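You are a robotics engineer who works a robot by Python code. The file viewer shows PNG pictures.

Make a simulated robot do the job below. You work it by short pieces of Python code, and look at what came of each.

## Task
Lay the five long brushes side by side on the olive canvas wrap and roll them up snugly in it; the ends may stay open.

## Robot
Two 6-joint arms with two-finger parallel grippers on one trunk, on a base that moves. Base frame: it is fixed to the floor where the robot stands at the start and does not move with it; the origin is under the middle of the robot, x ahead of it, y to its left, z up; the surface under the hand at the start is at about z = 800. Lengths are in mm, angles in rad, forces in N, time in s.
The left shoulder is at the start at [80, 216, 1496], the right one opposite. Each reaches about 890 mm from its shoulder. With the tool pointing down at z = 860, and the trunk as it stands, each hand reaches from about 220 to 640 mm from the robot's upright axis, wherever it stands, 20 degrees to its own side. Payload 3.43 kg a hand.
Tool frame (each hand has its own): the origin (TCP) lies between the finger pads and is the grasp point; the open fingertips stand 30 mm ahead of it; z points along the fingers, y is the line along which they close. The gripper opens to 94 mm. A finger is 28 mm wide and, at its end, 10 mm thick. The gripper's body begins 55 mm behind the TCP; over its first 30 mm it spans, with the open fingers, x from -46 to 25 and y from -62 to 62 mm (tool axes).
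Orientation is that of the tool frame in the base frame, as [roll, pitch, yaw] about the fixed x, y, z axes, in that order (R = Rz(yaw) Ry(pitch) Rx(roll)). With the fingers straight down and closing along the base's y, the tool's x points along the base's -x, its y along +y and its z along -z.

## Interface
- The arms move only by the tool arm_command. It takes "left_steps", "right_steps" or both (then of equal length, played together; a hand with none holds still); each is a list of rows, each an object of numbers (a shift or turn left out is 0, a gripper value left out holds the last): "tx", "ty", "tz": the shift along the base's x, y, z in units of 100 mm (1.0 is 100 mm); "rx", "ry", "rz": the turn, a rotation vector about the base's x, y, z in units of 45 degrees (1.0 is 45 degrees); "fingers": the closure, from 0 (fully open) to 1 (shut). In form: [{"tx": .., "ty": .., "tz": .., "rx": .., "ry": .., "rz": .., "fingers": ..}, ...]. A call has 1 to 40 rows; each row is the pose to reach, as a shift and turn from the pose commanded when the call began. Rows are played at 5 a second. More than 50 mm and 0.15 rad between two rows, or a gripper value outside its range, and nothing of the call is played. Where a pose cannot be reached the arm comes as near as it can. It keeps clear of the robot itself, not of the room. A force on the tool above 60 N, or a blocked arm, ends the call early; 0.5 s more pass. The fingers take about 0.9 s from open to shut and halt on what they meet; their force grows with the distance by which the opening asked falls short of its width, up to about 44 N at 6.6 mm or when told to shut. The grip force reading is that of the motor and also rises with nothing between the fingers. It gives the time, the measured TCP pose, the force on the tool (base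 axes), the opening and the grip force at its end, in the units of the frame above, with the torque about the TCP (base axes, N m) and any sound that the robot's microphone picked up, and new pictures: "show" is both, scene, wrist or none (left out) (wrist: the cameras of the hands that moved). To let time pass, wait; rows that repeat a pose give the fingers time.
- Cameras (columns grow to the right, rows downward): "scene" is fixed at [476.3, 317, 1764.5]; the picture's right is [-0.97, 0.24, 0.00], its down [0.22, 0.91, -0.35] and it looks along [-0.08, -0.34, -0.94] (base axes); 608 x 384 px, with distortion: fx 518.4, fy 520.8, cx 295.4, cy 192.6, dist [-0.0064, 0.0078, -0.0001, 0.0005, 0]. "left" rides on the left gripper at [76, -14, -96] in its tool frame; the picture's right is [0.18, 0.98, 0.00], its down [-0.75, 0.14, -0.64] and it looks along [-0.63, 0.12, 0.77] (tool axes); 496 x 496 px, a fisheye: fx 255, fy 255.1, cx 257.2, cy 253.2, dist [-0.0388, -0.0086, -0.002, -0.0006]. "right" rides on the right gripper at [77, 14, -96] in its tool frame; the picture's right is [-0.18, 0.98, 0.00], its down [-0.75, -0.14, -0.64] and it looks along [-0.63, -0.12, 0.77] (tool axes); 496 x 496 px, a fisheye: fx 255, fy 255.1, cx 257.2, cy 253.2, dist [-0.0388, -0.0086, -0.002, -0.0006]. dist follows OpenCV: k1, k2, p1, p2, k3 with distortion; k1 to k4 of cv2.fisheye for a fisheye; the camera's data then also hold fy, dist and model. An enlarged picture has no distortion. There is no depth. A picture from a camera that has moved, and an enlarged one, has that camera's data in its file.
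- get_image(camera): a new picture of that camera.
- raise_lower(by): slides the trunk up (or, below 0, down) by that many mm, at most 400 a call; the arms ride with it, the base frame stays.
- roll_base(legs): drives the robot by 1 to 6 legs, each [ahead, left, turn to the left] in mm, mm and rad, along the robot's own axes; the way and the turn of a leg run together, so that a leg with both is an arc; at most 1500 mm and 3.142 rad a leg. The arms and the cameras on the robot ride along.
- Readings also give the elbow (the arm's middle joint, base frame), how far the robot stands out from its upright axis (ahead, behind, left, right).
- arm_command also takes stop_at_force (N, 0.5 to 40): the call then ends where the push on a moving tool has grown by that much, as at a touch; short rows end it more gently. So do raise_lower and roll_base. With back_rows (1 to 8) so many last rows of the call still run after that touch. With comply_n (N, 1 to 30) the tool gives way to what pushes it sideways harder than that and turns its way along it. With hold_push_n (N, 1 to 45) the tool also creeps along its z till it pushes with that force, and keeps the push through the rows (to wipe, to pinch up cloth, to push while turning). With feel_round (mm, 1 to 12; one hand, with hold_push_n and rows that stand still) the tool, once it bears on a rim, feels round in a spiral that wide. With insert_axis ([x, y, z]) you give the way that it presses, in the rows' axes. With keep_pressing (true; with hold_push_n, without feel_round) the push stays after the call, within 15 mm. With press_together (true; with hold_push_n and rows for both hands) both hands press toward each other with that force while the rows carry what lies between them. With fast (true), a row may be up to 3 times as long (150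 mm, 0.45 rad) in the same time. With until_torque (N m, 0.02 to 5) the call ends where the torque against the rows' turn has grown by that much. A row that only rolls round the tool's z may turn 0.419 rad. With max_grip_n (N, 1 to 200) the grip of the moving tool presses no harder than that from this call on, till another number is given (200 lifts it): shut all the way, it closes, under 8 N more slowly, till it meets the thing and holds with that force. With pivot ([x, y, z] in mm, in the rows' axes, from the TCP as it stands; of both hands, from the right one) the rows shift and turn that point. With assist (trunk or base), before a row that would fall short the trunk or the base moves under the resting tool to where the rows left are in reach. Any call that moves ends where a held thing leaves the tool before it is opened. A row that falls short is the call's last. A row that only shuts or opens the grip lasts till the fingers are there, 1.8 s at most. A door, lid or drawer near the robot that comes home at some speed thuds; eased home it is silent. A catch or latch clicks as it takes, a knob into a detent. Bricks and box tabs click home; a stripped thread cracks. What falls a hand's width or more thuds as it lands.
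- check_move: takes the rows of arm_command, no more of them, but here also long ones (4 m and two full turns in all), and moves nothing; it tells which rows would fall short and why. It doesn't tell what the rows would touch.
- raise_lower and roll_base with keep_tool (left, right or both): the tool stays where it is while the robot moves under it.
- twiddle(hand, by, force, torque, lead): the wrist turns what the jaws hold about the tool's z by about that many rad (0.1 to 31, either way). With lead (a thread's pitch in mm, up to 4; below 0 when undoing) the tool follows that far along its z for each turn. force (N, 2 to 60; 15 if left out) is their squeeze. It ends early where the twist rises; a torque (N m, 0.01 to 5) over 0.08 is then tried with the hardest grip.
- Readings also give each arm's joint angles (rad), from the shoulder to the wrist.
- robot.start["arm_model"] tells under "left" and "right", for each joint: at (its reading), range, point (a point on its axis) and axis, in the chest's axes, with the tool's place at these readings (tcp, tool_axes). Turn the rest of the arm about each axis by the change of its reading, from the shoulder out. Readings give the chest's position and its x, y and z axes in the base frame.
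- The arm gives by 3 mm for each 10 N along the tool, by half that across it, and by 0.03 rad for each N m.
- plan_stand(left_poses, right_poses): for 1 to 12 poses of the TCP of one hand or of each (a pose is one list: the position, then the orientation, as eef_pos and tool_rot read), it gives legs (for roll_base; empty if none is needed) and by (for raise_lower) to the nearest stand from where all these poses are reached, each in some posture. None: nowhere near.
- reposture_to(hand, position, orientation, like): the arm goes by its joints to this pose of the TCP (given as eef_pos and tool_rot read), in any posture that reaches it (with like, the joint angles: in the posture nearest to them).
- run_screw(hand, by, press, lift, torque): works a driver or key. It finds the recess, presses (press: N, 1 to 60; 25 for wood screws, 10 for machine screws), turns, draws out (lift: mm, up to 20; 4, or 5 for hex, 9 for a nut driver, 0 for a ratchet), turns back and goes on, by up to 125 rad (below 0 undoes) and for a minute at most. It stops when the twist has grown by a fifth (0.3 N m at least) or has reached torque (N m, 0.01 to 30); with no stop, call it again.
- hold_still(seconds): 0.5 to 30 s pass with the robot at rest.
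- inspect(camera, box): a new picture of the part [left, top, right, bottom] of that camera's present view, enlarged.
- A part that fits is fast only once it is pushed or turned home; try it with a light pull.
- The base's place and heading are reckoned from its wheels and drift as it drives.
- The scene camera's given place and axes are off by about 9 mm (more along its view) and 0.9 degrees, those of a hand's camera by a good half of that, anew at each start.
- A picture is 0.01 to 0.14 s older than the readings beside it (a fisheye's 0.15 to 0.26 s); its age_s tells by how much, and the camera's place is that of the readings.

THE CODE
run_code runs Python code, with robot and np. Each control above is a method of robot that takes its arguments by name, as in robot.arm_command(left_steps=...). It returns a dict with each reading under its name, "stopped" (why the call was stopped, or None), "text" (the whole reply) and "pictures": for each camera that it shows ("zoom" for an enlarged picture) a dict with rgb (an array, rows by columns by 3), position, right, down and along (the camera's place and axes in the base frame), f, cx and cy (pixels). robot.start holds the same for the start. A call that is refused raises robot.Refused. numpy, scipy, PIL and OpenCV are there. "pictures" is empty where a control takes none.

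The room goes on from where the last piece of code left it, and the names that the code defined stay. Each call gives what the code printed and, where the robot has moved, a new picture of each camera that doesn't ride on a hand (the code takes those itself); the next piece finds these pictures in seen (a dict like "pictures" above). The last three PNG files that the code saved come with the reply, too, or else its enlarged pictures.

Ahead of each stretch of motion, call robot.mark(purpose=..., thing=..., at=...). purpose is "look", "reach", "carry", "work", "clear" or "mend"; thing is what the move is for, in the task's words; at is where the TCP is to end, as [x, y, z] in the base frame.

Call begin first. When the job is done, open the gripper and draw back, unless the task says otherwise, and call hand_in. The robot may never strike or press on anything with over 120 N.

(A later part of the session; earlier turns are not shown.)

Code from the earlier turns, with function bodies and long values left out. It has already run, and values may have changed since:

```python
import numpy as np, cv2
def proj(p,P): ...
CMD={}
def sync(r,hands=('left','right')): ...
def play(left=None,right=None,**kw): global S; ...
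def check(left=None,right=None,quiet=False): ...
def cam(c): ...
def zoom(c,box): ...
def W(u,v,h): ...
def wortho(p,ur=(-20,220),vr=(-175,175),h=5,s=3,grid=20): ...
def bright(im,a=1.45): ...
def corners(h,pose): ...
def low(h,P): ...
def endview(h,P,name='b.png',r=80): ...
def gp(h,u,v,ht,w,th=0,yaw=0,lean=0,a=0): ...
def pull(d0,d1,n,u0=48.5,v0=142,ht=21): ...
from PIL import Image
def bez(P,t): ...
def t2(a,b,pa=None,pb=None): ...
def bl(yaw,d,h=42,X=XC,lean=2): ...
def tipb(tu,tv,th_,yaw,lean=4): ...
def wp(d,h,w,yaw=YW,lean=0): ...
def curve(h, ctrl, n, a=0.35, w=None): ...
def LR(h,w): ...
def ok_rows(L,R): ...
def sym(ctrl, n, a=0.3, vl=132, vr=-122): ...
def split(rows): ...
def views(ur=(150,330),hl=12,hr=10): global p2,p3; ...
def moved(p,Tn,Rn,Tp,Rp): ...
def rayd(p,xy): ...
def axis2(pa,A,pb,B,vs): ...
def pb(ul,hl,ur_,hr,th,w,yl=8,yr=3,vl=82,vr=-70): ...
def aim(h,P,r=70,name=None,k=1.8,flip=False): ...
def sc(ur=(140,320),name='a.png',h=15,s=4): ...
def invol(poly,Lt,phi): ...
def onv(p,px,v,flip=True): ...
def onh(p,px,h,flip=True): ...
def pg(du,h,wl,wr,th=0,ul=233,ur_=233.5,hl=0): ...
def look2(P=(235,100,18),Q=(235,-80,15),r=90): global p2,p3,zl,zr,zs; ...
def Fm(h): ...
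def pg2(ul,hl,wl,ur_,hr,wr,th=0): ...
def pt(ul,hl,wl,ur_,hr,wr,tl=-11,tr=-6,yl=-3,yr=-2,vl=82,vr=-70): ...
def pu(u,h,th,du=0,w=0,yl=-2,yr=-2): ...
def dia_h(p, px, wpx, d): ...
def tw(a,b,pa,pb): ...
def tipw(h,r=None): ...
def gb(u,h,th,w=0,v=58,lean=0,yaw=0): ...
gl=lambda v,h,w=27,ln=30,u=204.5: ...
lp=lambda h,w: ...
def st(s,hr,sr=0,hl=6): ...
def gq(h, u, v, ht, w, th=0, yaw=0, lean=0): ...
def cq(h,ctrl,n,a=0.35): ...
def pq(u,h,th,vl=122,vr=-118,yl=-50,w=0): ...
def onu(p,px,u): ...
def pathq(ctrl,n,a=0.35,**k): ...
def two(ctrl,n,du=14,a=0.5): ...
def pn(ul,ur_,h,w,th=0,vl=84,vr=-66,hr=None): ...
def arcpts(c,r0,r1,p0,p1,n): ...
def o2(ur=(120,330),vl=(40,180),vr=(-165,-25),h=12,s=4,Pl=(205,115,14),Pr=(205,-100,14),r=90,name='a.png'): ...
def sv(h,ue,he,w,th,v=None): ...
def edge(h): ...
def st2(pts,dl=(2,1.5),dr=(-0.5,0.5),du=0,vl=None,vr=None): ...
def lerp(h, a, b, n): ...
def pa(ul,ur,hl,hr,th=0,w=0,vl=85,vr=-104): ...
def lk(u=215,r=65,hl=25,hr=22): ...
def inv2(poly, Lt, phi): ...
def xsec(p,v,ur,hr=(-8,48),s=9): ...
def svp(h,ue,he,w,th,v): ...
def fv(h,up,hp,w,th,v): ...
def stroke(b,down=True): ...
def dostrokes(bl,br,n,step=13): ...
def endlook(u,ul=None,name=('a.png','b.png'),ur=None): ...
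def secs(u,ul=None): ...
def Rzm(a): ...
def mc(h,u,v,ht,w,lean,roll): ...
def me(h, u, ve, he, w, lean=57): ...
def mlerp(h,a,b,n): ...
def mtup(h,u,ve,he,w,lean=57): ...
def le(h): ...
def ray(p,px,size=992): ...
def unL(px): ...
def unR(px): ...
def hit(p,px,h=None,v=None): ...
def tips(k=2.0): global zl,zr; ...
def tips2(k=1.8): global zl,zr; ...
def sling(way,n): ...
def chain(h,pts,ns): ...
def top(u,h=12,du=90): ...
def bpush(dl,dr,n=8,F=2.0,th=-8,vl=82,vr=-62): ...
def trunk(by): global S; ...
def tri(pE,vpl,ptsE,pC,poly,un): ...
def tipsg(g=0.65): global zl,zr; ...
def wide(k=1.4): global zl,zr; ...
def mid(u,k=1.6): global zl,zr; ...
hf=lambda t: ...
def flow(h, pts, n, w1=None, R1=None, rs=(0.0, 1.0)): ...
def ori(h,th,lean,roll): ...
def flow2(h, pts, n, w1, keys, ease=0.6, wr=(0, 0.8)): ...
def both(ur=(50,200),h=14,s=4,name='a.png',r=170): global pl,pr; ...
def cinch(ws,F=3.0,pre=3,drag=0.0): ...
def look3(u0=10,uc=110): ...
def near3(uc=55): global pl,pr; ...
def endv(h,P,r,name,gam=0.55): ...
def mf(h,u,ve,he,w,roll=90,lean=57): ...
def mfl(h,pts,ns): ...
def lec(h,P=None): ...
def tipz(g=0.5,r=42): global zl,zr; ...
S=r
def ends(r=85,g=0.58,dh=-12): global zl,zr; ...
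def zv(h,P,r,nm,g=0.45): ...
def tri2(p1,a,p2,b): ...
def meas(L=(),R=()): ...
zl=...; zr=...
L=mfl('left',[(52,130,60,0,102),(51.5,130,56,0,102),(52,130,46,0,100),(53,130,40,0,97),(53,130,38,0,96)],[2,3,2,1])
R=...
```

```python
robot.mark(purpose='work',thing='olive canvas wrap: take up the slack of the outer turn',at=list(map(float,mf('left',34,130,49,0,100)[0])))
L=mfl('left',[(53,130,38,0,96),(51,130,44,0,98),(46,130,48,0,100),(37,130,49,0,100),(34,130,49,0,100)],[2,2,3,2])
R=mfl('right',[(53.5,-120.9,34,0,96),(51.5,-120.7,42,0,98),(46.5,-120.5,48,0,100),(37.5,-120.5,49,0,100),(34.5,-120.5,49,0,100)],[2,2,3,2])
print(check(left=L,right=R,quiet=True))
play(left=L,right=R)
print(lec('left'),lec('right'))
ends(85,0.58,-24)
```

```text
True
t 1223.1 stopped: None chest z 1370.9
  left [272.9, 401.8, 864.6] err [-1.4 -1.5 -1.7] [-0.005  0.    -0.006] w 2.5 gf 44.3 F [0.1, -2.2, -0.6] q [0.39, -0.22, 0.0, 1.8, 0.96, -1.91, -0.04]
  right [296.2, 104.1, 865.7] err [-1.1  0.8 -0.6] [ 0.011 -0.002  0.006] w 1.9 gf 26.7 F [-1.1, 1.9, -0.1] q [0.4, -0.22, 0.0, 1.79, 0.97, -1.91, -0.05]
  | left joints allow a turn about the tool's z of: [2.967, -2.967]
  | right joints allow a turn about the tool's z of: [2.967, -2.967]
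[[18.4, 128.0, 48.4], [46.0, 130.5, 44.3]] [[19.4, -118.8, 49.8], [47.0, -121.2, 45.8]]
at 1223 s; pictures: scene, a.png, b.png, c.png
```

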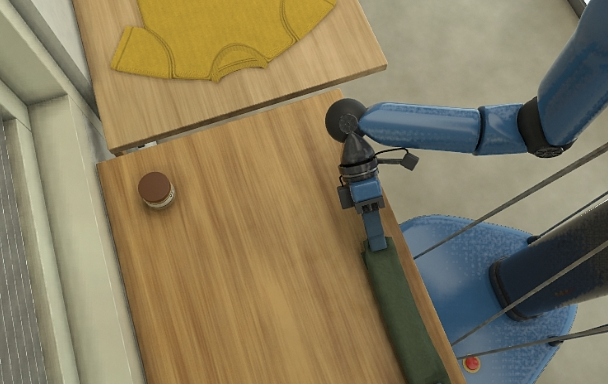

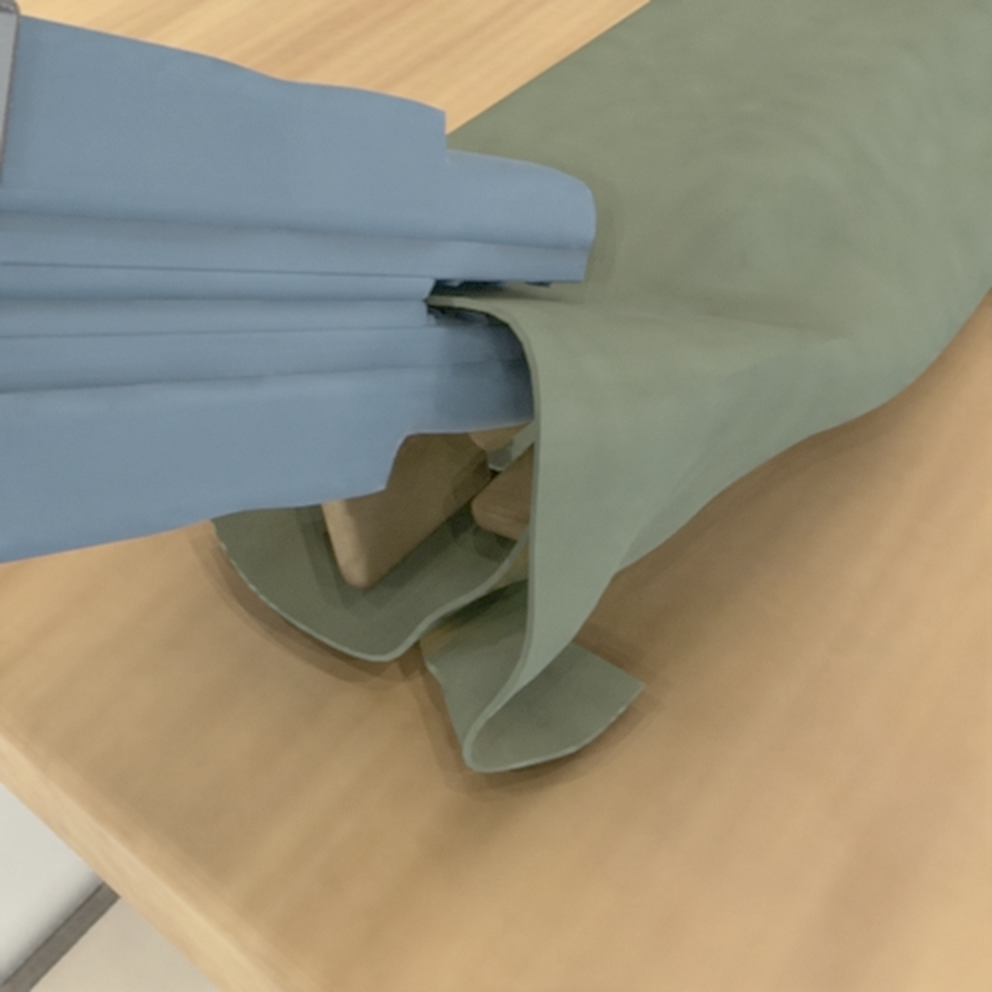

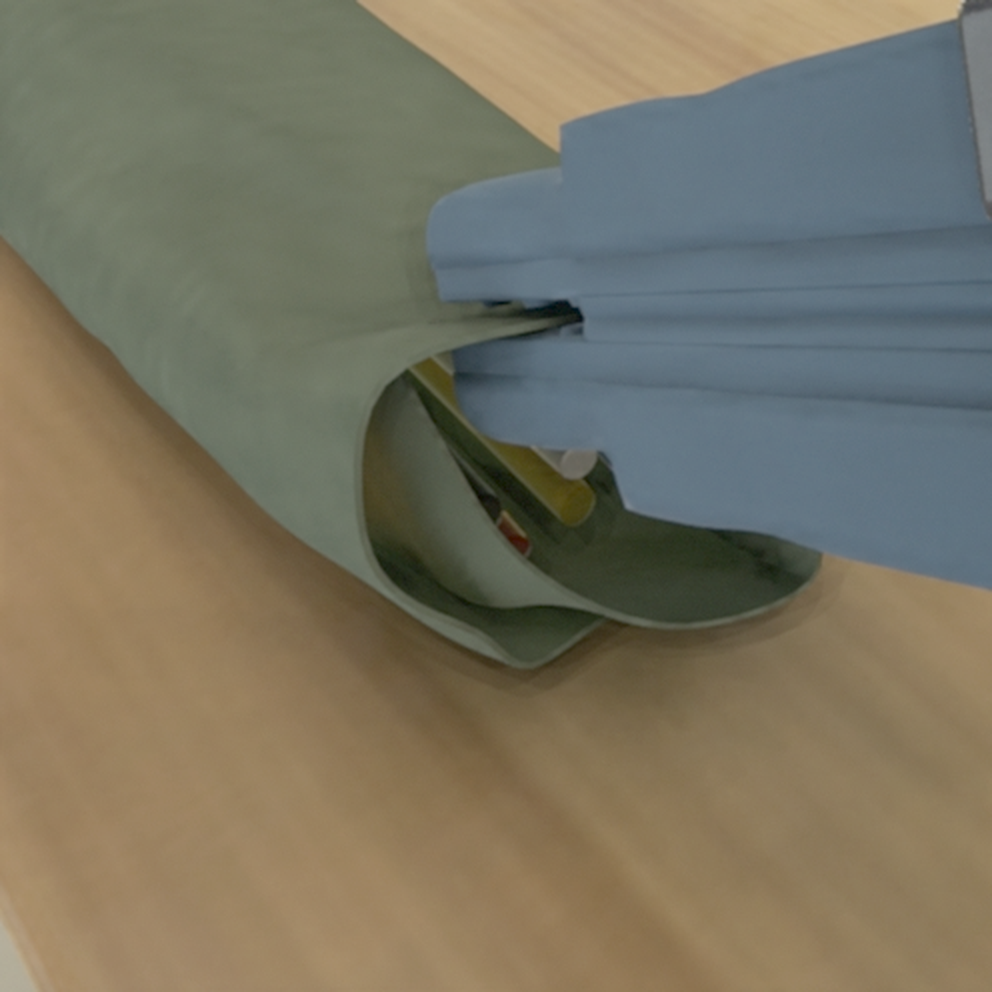

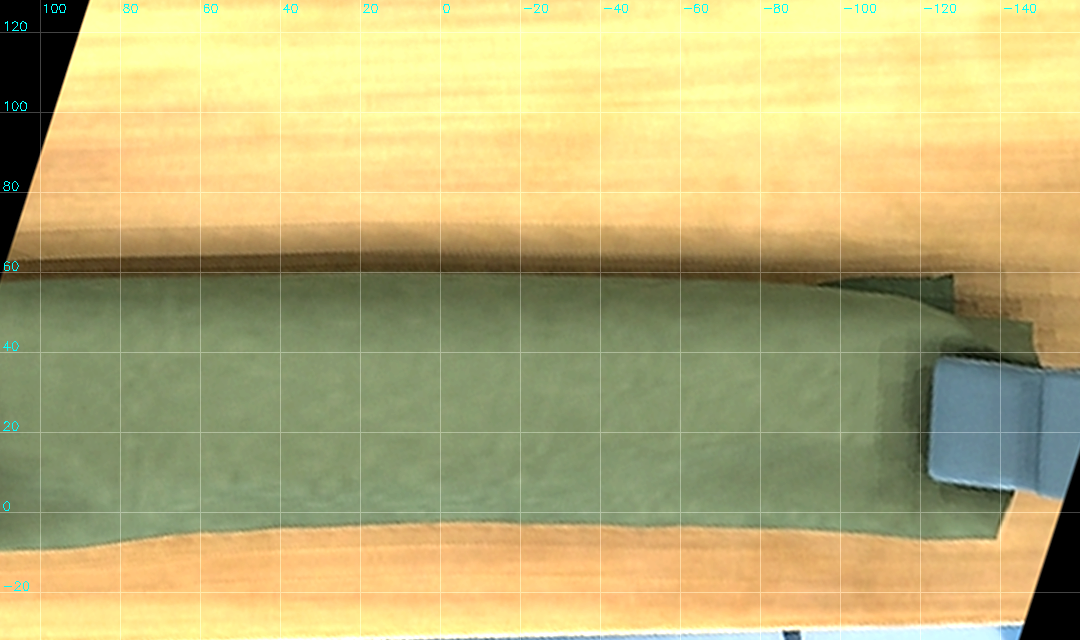

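```python
robot.mark(purpose='carry',thing='olive canvas roll: lay it down on its seam',at=list(map(float,mf('left',40,130,37,0,97)[0])))
L=mfl('left',[(34,130,49,0,100),(35.5,130,46,0,100),(39,130,39,0,98),(40,130,37,0,97)],[2,3,1])
R=mfl('right',[(34.5,-120.5,49,0,100),(36,-120.5,45,0,100),(39.5,-120.5,36,0,98),(40.5,-120.5,33,0,97)],[2,3,1])
play(left=L,right=R)
print(lec('left'),lec('right'))
ends(85,0.58,-16)
```

```text
t 1224.6 stopped: None chest z 1370.9
  left [277.5, 402.8, 852.6] err [-2.8 -0.9 -1.7] [-0.003  0.007 -0.001] w 2.5 gf 43.2 F [-0.6, -2.8, -0.6] q [0.38, -0.2, 0.0, 1.75, 0.96, -1.88, -0.11]
  right [303.4, 104.5, 849.7] err [ 0.1  0.7 -0.6] [ 0.005 -0.002  0.003] w 1.9 gf 27.4 F [-1.7, 3.6, -0.5] q [0.39, -0.19, 0.0, 1.73, 0.95, -1.88, -0.13]
  | left joints allow a turn about the tool's z of: [2.793, -2.967]
  | right joints allow a turn about the tool's z of: [3.142, -2.793]
[[23.0, 129.0, 35.8], [50.8, 130.8, 32.8]] [[26.6, -119.3, 33.1], [54.4, -121.1, 30.3]]
at 1225 s; pictures: scene, a.png, b.png, c.png
```

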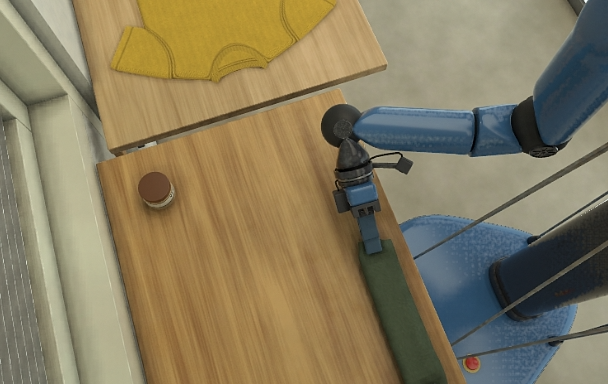

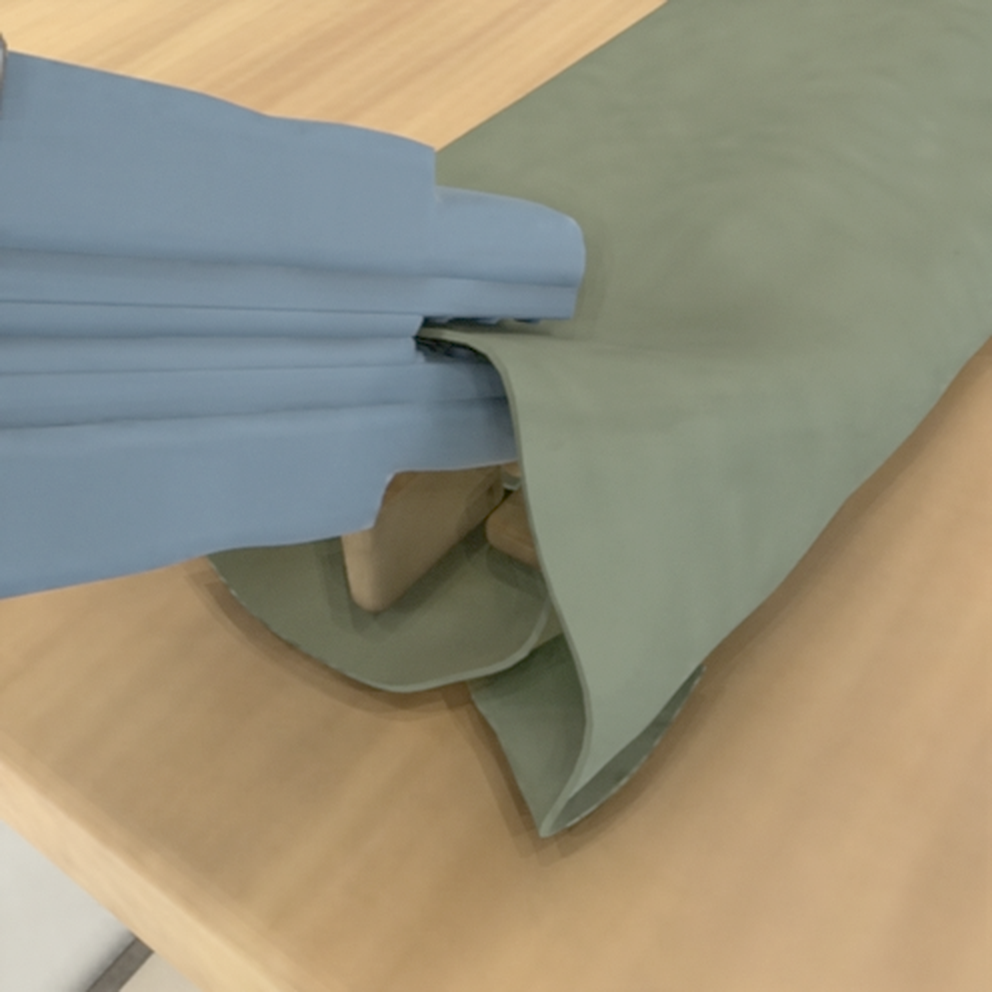

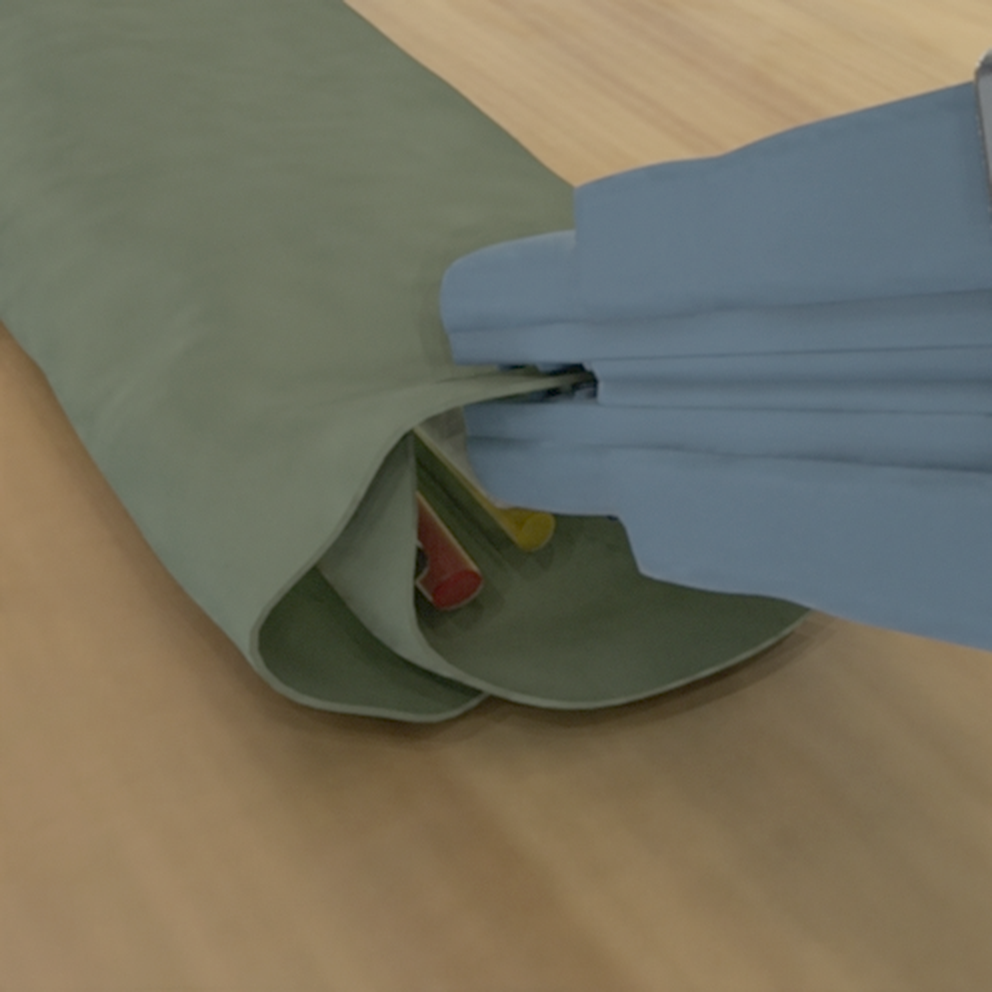

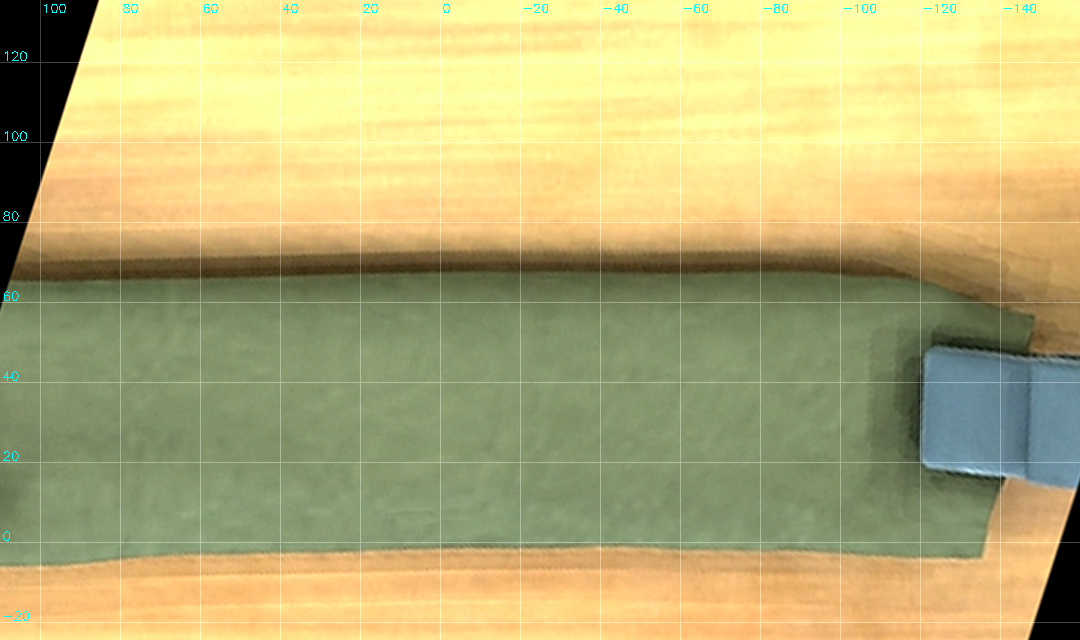

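```python
robot.mark(purpose='clear',thing='olive canvas roll',at=list(map(float,mf('left',40,162,37,24,92)[0])))
L=mfl('left',[(40,130,37,0,97),(40,130,37,10,97),(40,131,36.5,18,96),(40,140,36,22,95),(40,162,37,24,92)],[2,2,2,3])
R=mfl('right',[(40.5,-120.5,33,0,97),(40.5,-120.5,33,10,97),(40.5,-121.5,32,18,96),(40.5,-131,31,22,95),(40.5,-156,33,24,92)],[2,2,2,3])
print(check(left=L,right=R,quiet=True))
play(left=L,right=R)
print(lec('left'),lec('right'))
zl=zv('left',(35,135,12),75,'a.png',0.55); zr=zv('right',(35,-128,12),75,'b.png',0.55)
x=int(np.clip(proj(cam('scene'),W(40,-20,20))[0]-110,0,388)); z=zoom('scene',[x,230,x+220,384])
Image.fromarray(bright(wortho(z,ur=(-35,125),vr=(-160,110),h=14,s=4))).save('c.png')
```

```text
True
t 1228.3 stopped: None chest z 1370.9
  left [277.7, 427.9, 862.3] err [-1.1 -1.3 -2.1] [-0.001  0.004 -0.   ] w 24.4 gf 0.0 F [0.0, 0.2, 0.3] q [0.46, -0.17, 0.0, 1.75, 0.95, -1.96, -0.22]
  right [306.5, 74.2, 859.8] err [ 0.6 -0.7 -0.6] [0.008 0.    0.003] w 24.0 gf 0.1 F [-1.3, 0.3, 0.0] q [0.48, -0.16, 0.0, 1.73, 0.94, -1.98, -0.25]
  | left joints allow a turn about the tool's z of: [2.793, -3.142]
  | right joints allow a turn about the tool's z of: [3.142, -2.618]
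[[24.7, 160.7, 35.2], [52.7, 161.2, 34.3]] [[27.0, -156.3, 33.0], [55.0, -156.8, 32.1]]
at 1228 s; pictures: scene, a.png, b.png, c.png
```

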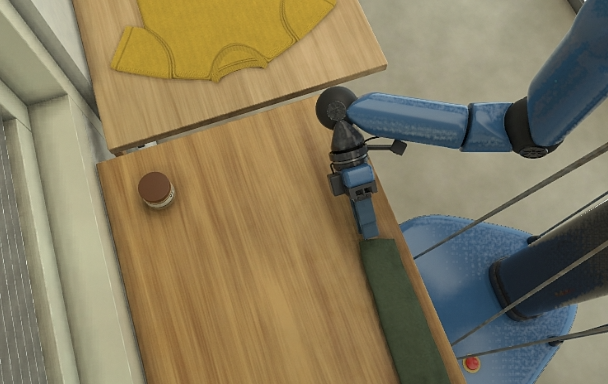

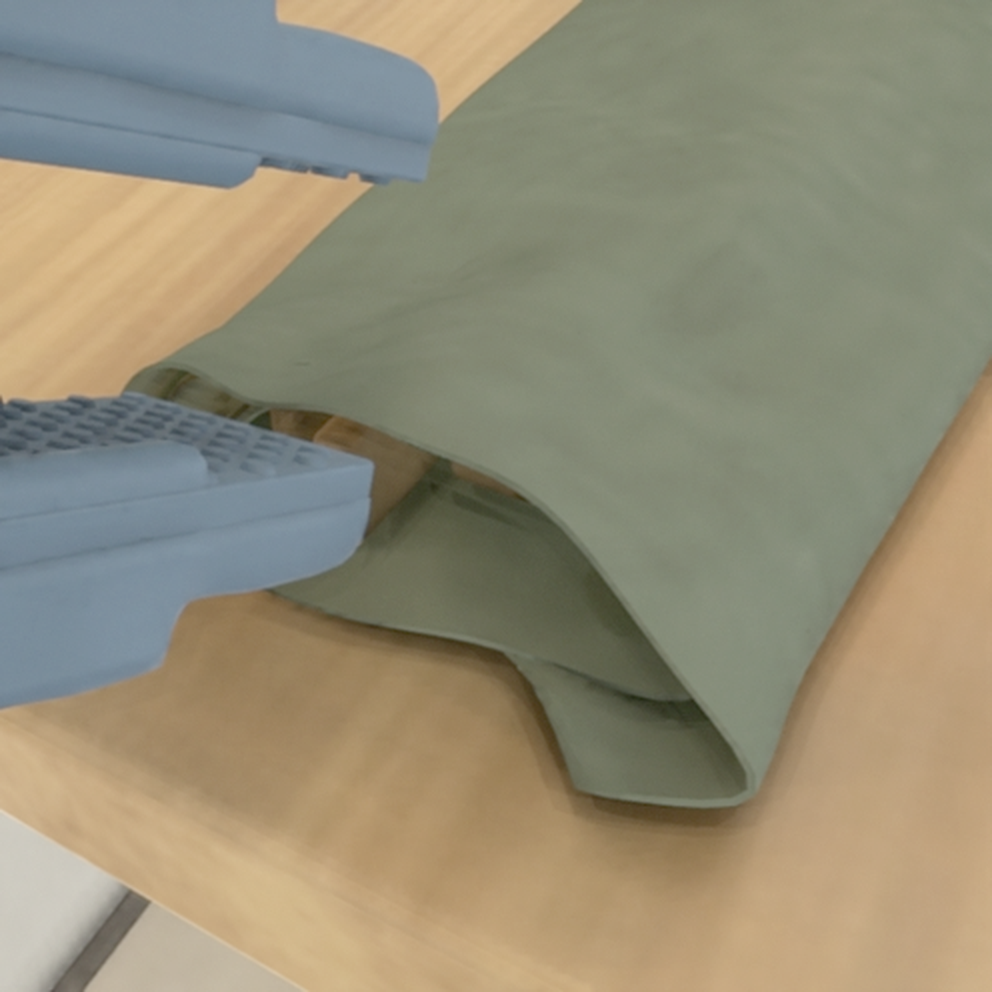

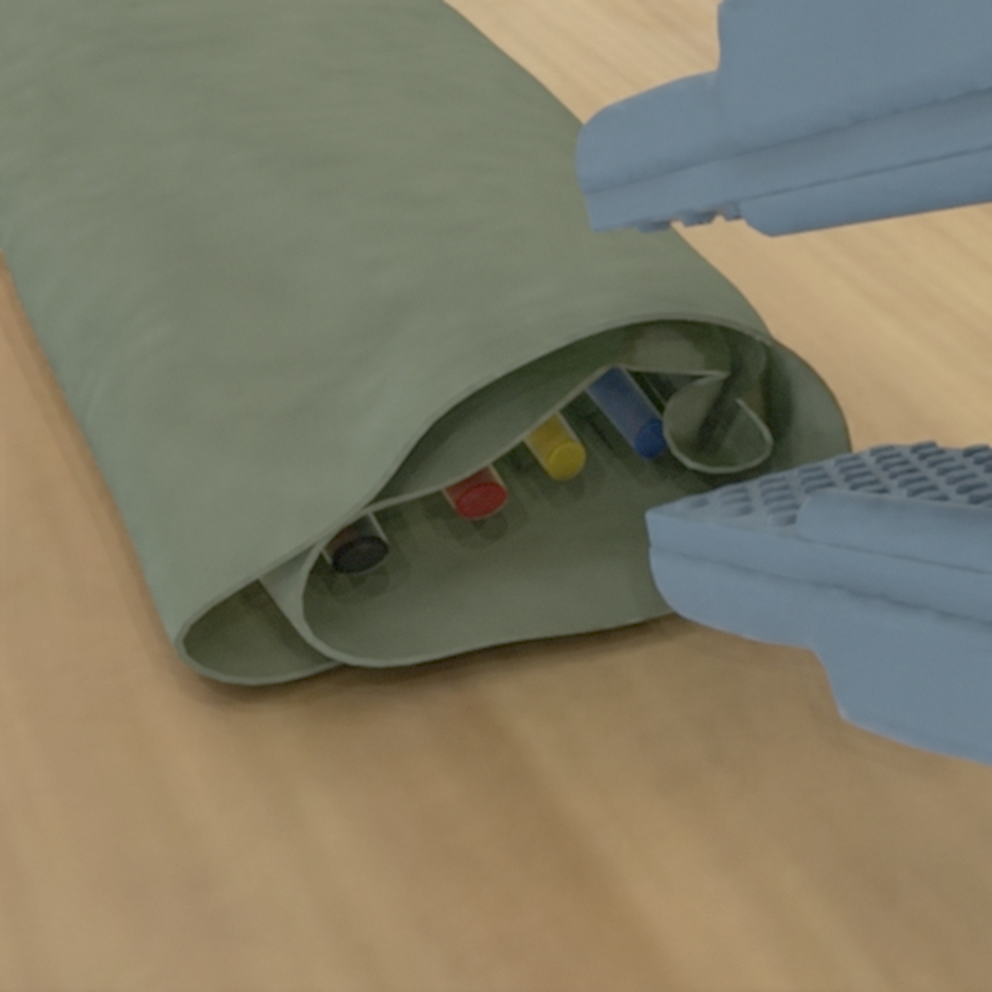

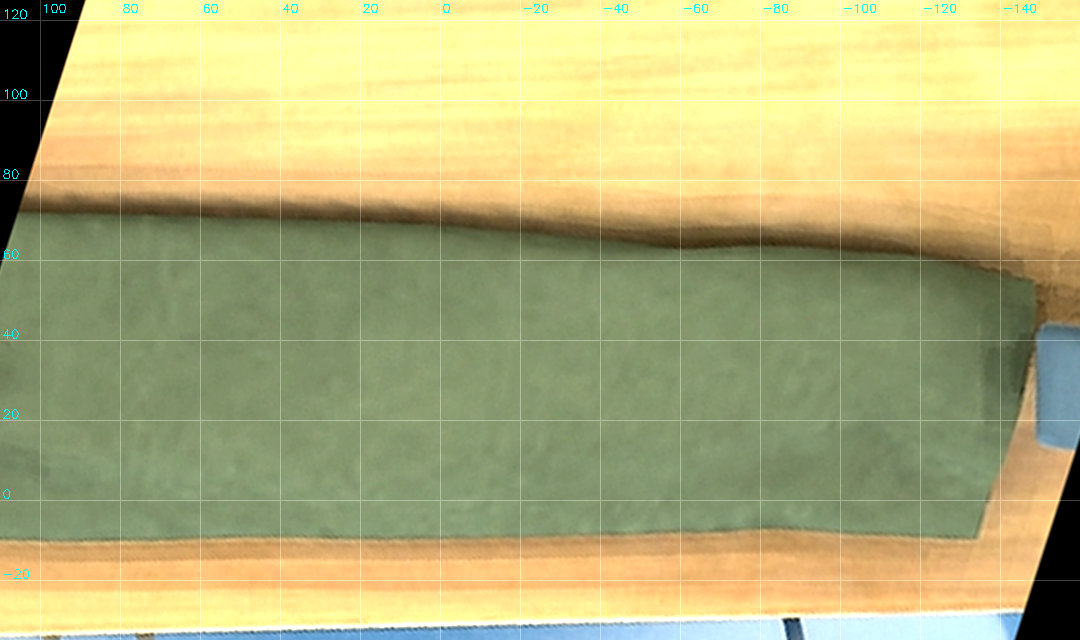

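```python
u=33
def cur_t(h,u,ve,he,w,roll):
    t=list(mtup(h,u,ve,he,w)); t[5]=roll; return tuple(t)
aL=cur_t('left',40,162,37,24,92); aR=cur_t('right',40.5,-156,33,24,92)
print(np.round(mc('left',*aL)[0]-CMD['left'][0],1),np.round(mc('right',*aR)[0]-CMD['right'][0],1))
L=mlerp('left',aL,(u+3,184,46,50,52,45),6)+mlerp('left',(u+3,184,46,50,52,45),(u,192,34,86,48,0),6)
R=mlerp('right',aR,(u+3,-170,46,50,52,45),6)+mlerp('right',(u+3,-170,46,50,52,45),(u,-177,34,86,48,0),6)
print(check(left=L,right=R,quiet=True))
print([round(low(p),1) for p in L],[round(low(p),1) for p in R])
```

```text
[-0.4 -0.   0. ] [-0.4 -0.   0. ]
True
Traceback (most recent call last):
  File "code451", line 9, in <module>
    print([round(low(p),1) for p in L],[round(low(p),1) for p in R])
                 ~~~^^^
TypeError: low() missing 1 required positional argument: 'P'
at 1228 s; pictures: scene
```

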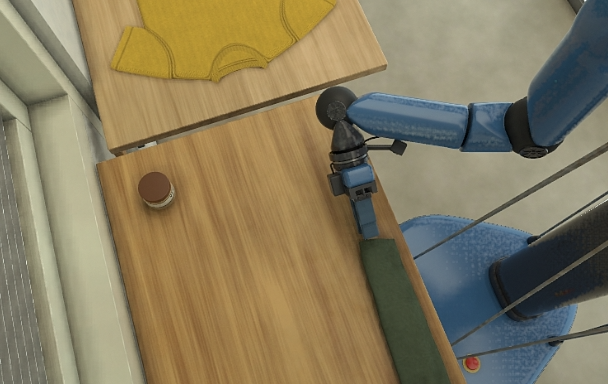

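```python
print([low('left',p) for p in L][::3],[low('right',p) for p in R][::3])
robot.mark(purpose='clear',thing='olive canvas roll',at=list(map(float,L[-1][0])))
play(left=L,right=R)
zl=endv('left',(32,142,12),60,'a.png'); zr=endv('right',(28,-132,12),55,'b.png')
Image.fromarray(np.vstack([xsec(zl,143,(-25,90)),xsec(zr,-130,(-25,90))])).save('c.png')
```

```text
Traceback (most recent call last):
  File "code452", line 1, in <module>
    print([low('left',p) for p in L][::3],[low('right',p) for p in R][::3])
           ~~~^^^^^^^^^^
  File "code51", line 15, in low
    def low(h,P): return [round(float(corners(h,p)[:,2].min()),1) for p in P]
                                      ~~~~~~~^^^^^
  File "code51", line 14, in corners
    return Winv(T+c@R.T)
                  ~^~~~
ValueError: matmul: Input operand 1 does not have enough dimensions (has 0, gufunc core with signature (n?,k),(k,m?)->(n?,m?) requires 1)
at 1228 s; pictures: none, as the robot has not moved
```

```python
print(low('left',L),low('right',R))
assert min(low('left',L))>6 and min(low('right',R))>6
robot.mark(purpose='clear',thing='olive canvas roll',at=list(map(float,L[-1][0])))
play(left=L,right=R)
zl=endv('left',(32,142,12),60,'a.png'); zr=endv('right',(28,-132,12),55,'b.png')
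Image.fromarray(np.vstack([xsec(zl,143,(-25,90)),xsec(zr,-130,(-25,90))])).save('c.png')
```

```text
[27.7, 25.0, 22.9, 21.4, 20.5, 20.4, 18.7, 17.9, 18.1, 19.1, 21.0, 23.6] [24.4, 22.3, 20.9, 20.1, 19.8, 20.4, 18.7, 17.9, 18.1, 19.1, 21.0, 23.6]
t 1231.3 stopped: None chest z 1370.9
  left [266.6, 462.1, 854.9] err [-2.2 -0.1 -0.2] [ 0.003  0.003 -0.007] w 86.0 gf 0.1 F [0.8, -0.5, -0.3] q [0.52, -0.18, 0.0, 1.81, 0.78, -2.0, -1.89]
  right [298.9, 48.8, 853.6] err [-0.9 -0.9 -1.5] [-0.001 -0.     0.004] w 86.1 gf 0.2 F [0.1, 0.1, -0.6] q [0.51, -0.18, 0.0, 1.82, 0.78, -1.99, -1.88]
  | left joints allow a turn about the tool's z of: [1.047, -4.887]
  | right joints allow a turn about the tool's z of: [4.887, -1.047]
at 1231 s; pictures: scene, a.png, b.png, c.png
```

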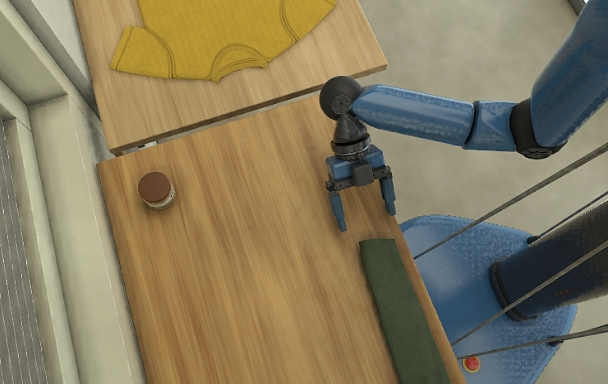

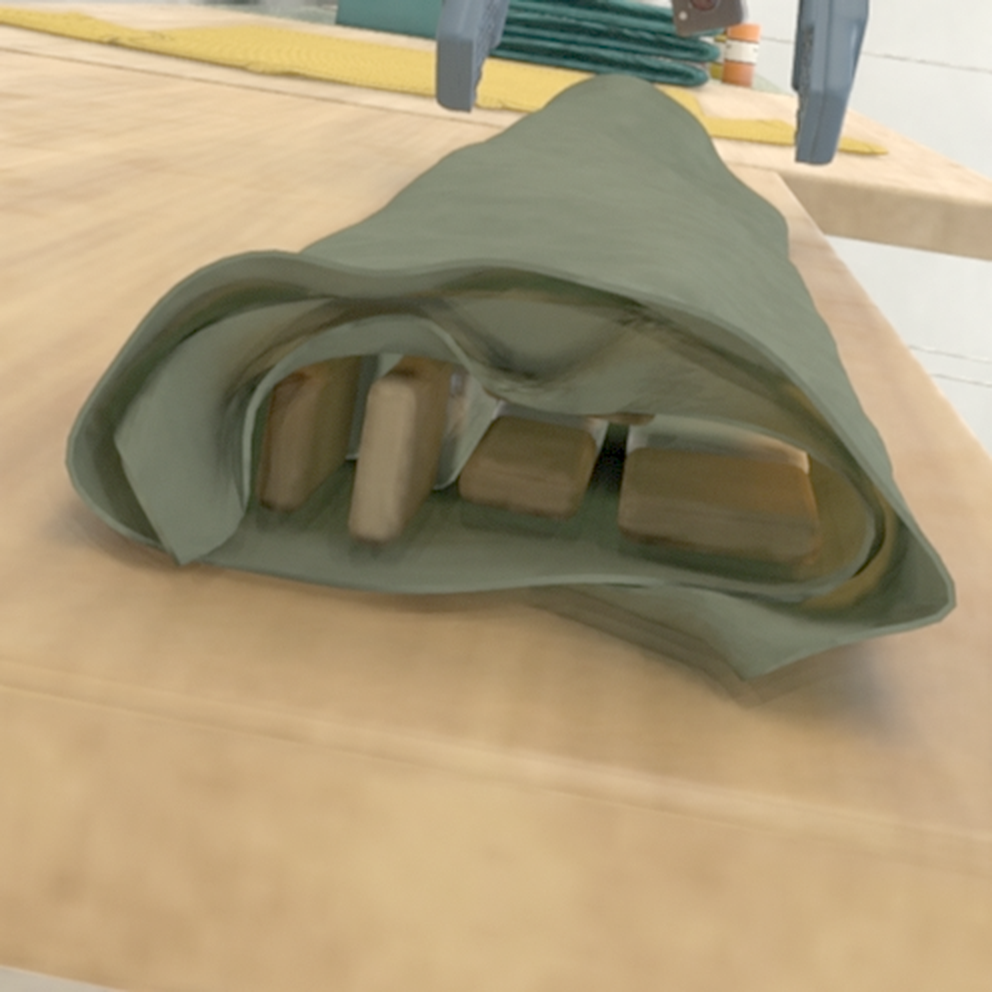

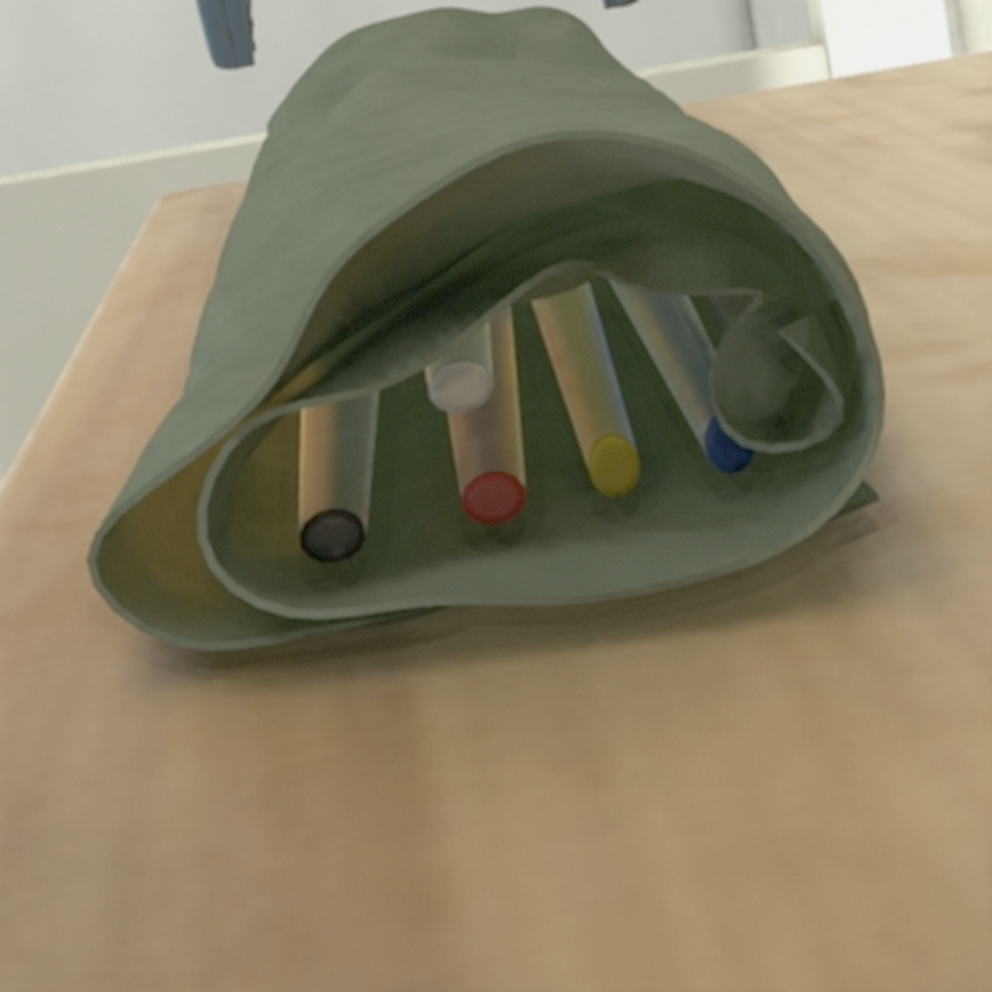

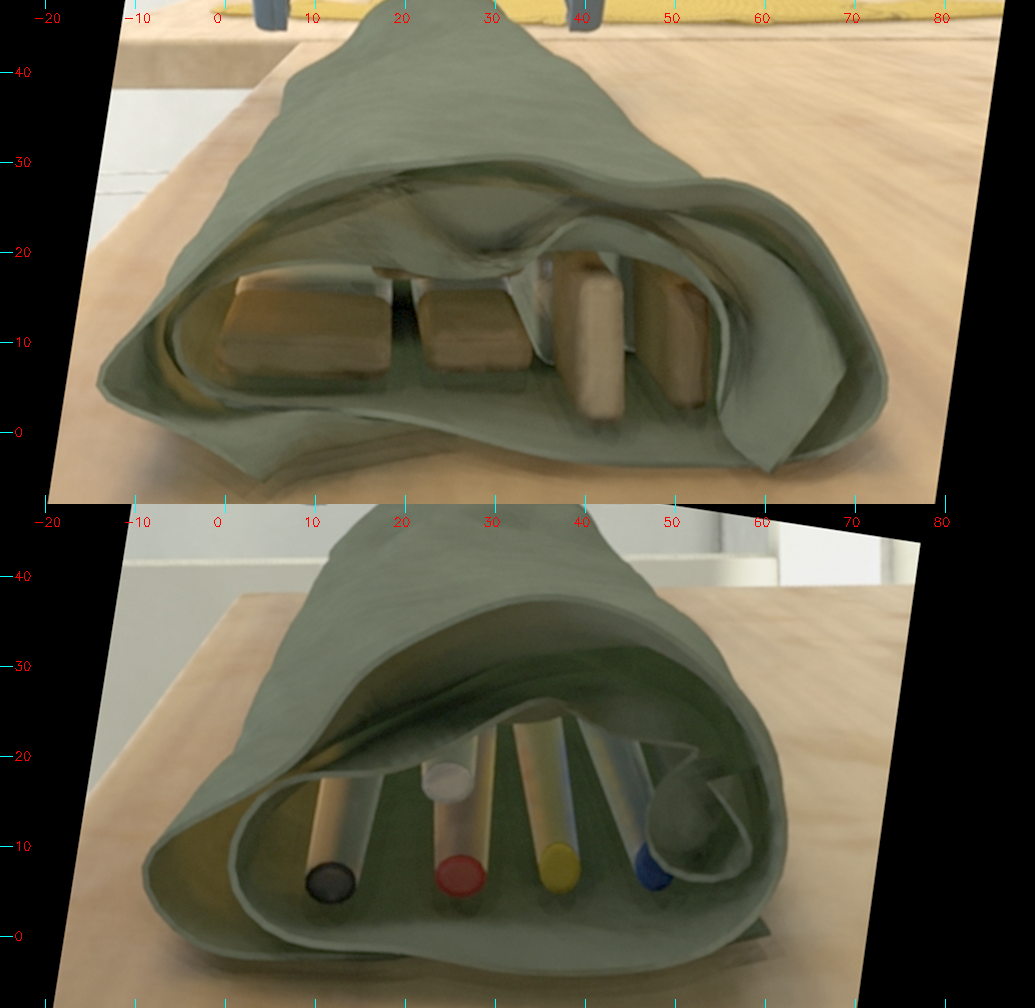

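```python
def smooth(h,a,b,n):
    out=[]
    for i in range(1,n+1):
        t=i/n; s=t-np.sin(2*np.pi*t)/(2*np.pi)*0.6
        out.append(mc(h,*[a[k]+(b[k]-a[k])*s for k in range(6)]))
    return out
L=smooth('left',(33,192,34,86,48,0),(50,215,150,94,22,0),8)
R=smooth('right',(33,-177,34,86,48,0),(50,-205,150,94,22,0),8)
ok=check(left=L,right=R,quiet=True); print(ok)
if ok:
    robot.mark(purpose='clear',thing='olive canvas roll',at=list(map(float,L[-1][0])))
    play(left=L,right=R)
    a=robot.get_image(camera='left')['pictures']['left']; b=robot.get_image(camera='right')['pictures']['right']
    zl=endv('left',(32,70,12),130,'a.png',0.7); zr=endv('right',(30,-60,12),130,'b.png',0.7)
    x=int(np.clip(proj(cam('scene'),W(40,-20,20))[0]-110,0,388)); z=zoom('scene',[x,230,x+220,384])
    Image.fromarray(bright(wortho(z,ur=(-35,125),vr=(-160,110),h=14,s=4))).save('c.png')
```

```text
check 8 [(24.3, 0.087), (24.4, 0.087)] left hand would fall short: row 2, 3, 4, 5, 6, 7, 8 (row 2: joint 5 at its end (1 is at the shoulder); short by 7.0 mm and 0.017 rad; the last pose is in reach with the trunk moved by 100.0 mm; with assist the robot looks for a place from which the rows are in reach)
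right hand would fall short: row 3, 4, 5, 6, 7, 8 (row 3: joint 5 at its end (1 is at the shoulder); short by 21.0 mm and 0.07 rad; the last pose is in reach with the trunk moved by 100.0 mm; with assist the robot looks for a place from which the rows are in reach)
False
at 1231 s; pictures: scene
```

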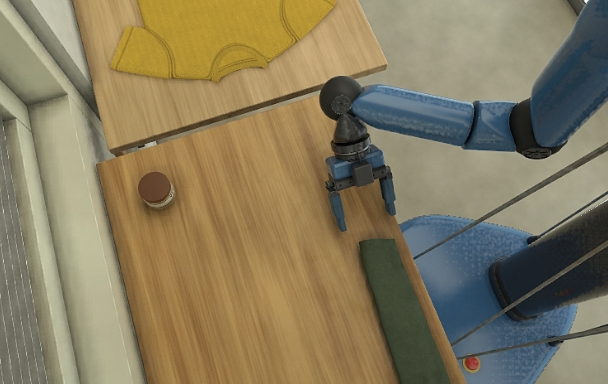

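```python
def path2(h,v0,v1):
    out=[]; n=9
    for i in range(1,n+1):
        t=i/n; s=t-np.sin(2*np.pi*t)/(2*np.pi)*0.6
        sl=min(1,s*1.25)
        out.append(mc(h,33+77*s,v0+(v1-v0)*s,34+106*s,86+8*s,48*(1-sl)+10*sl,0))
    return out
L=path2('left',192,200); R=path2('right',-177,-190)
ok=check(left=L,right=R,quiet=True); print(ok,low('left',L),low('right',R))
if ok:
    robot.mark(purpose='clear',thing='olive canvas roll',at=list(map(float,L[-1][0])))
    play(left=L,right=R)
    zl=endv('left',(32,70,12),130,'a.png',0.7); zr=endv('right',(30,-60,12),130,'b.png',0.7)
    x=int(np.clip(proj(cam('scene'),W(40,-20,20))[0]-110,0,388)); z=zoom('scene',[x,230,x+220,384])
    Image.fromarray(bright(wortho(z,ur=(-35,125),vr=(-160,110),h=14,s=4))).save('c.png')
```

```text
check 9 [(24.7, 0.146), (24.7, 0.146)] left hand would fall short: row 4, 5, 6, 7, 8, 9 (row 4: joint 5 at its end (1 is at the shoulder); short by 9.0 mm and 0.052 rad; the last pose is in reach with the trunk moved by 100.0 mm; with assist the robot looks for a place from which the rows are in reach)
right hand would fall short: row 4, 5, 6, 7, 8, 9 (row 4: joint 5 at its end (1 is at the shoulder); short by 7.0 mm and 0.035 rad; the last pose is in reach with the trunk moved by 100.0 mm; with assist the robot looks for a place from which the rows are in reach)
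False [29.3, 38.2, 52.3, 71.0, 91.5, 110.4, 124.0, 132.3, 137.6] [29.3, 38.2, 52.3, 71.0, 91.5, 110.4, 124.0, 132.3, 137.6]
at 1231 s; pictures: scene
```

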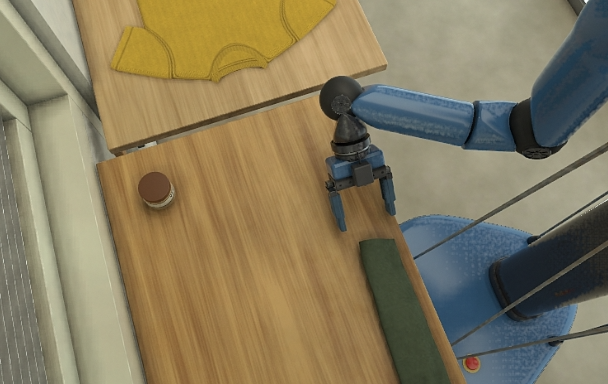

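```python
robot.mark(purpose='clear',thing='olive canvas roll',at=list(map(float,np.array(S['right_eef_pos'])+[0,0,100])))
S=robot.raise_lower(by=100); print(S['text'][:900]); sync(S)
zl=endv('left',(32,70,12),130,'a.png',0.7); zr=endv('right',(30,-60,12),130,'b.png',0.7)
x=int(np.clip(proj(cam('scene'),W(40,-20,20))[0]-110,0,388)); z=zoom('scene',[x,230,x+220,384])
Image.fromarray(bright(wortho(z,ur=(-35,125),vr=(-160,110),h=14,s=4))).save('c.png')
```

```text
time_s: 1233.1
left_eef_pos: [268.6, 463.2, 953.4]
left_tool_rot: [-3.136, 0.834, 1.645]
left_wrist_force: [0.3, -0.5, 0.2]
left_ft_torque: [0.0, 0.01, 0.0]
left_grip_width: 86.0
left_grip_force: 0.1
left_joint angles: [0.518, -0.175, 0.0, 1.808, 0.78, -1.998, -1.89]
left_elbow: [-7.7, 434.1, 1087.1]
right_eef_pos: [300.0, 49.3, 952.8]
right_tool_rot: [3.141, 0.836, -1.494]
right_wrist_force: [0.0, -0.9, -0.4]
right_ft_torque: [-0.02, -0.01, -0.02]
right_grip_width: 86.1
right_grip_force: 0.1
right_joint angles: [0.51, -0.178, 0.0, 1.812, 0.785, -1.988, -1.883]
right_elbow: [21.9, 32.2, 1088.6]
trunk travel left (down, up): [-783.0, 57.0]
robot x, y, heading: [-48.9, 229.6, 0.067]
stands out: [392.0, 373.0, 421.0, 418.0]
chest position: [-48.7, 227.8, 1470.8]
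chest axes: [[0.9972, 0.0754, -0.0003], [-0.0754, 0.9972, 0.0], [0.0003, 0.0, 1.0]]
at 1233 s; pictures: scene, a.png, b.png, c.png
```

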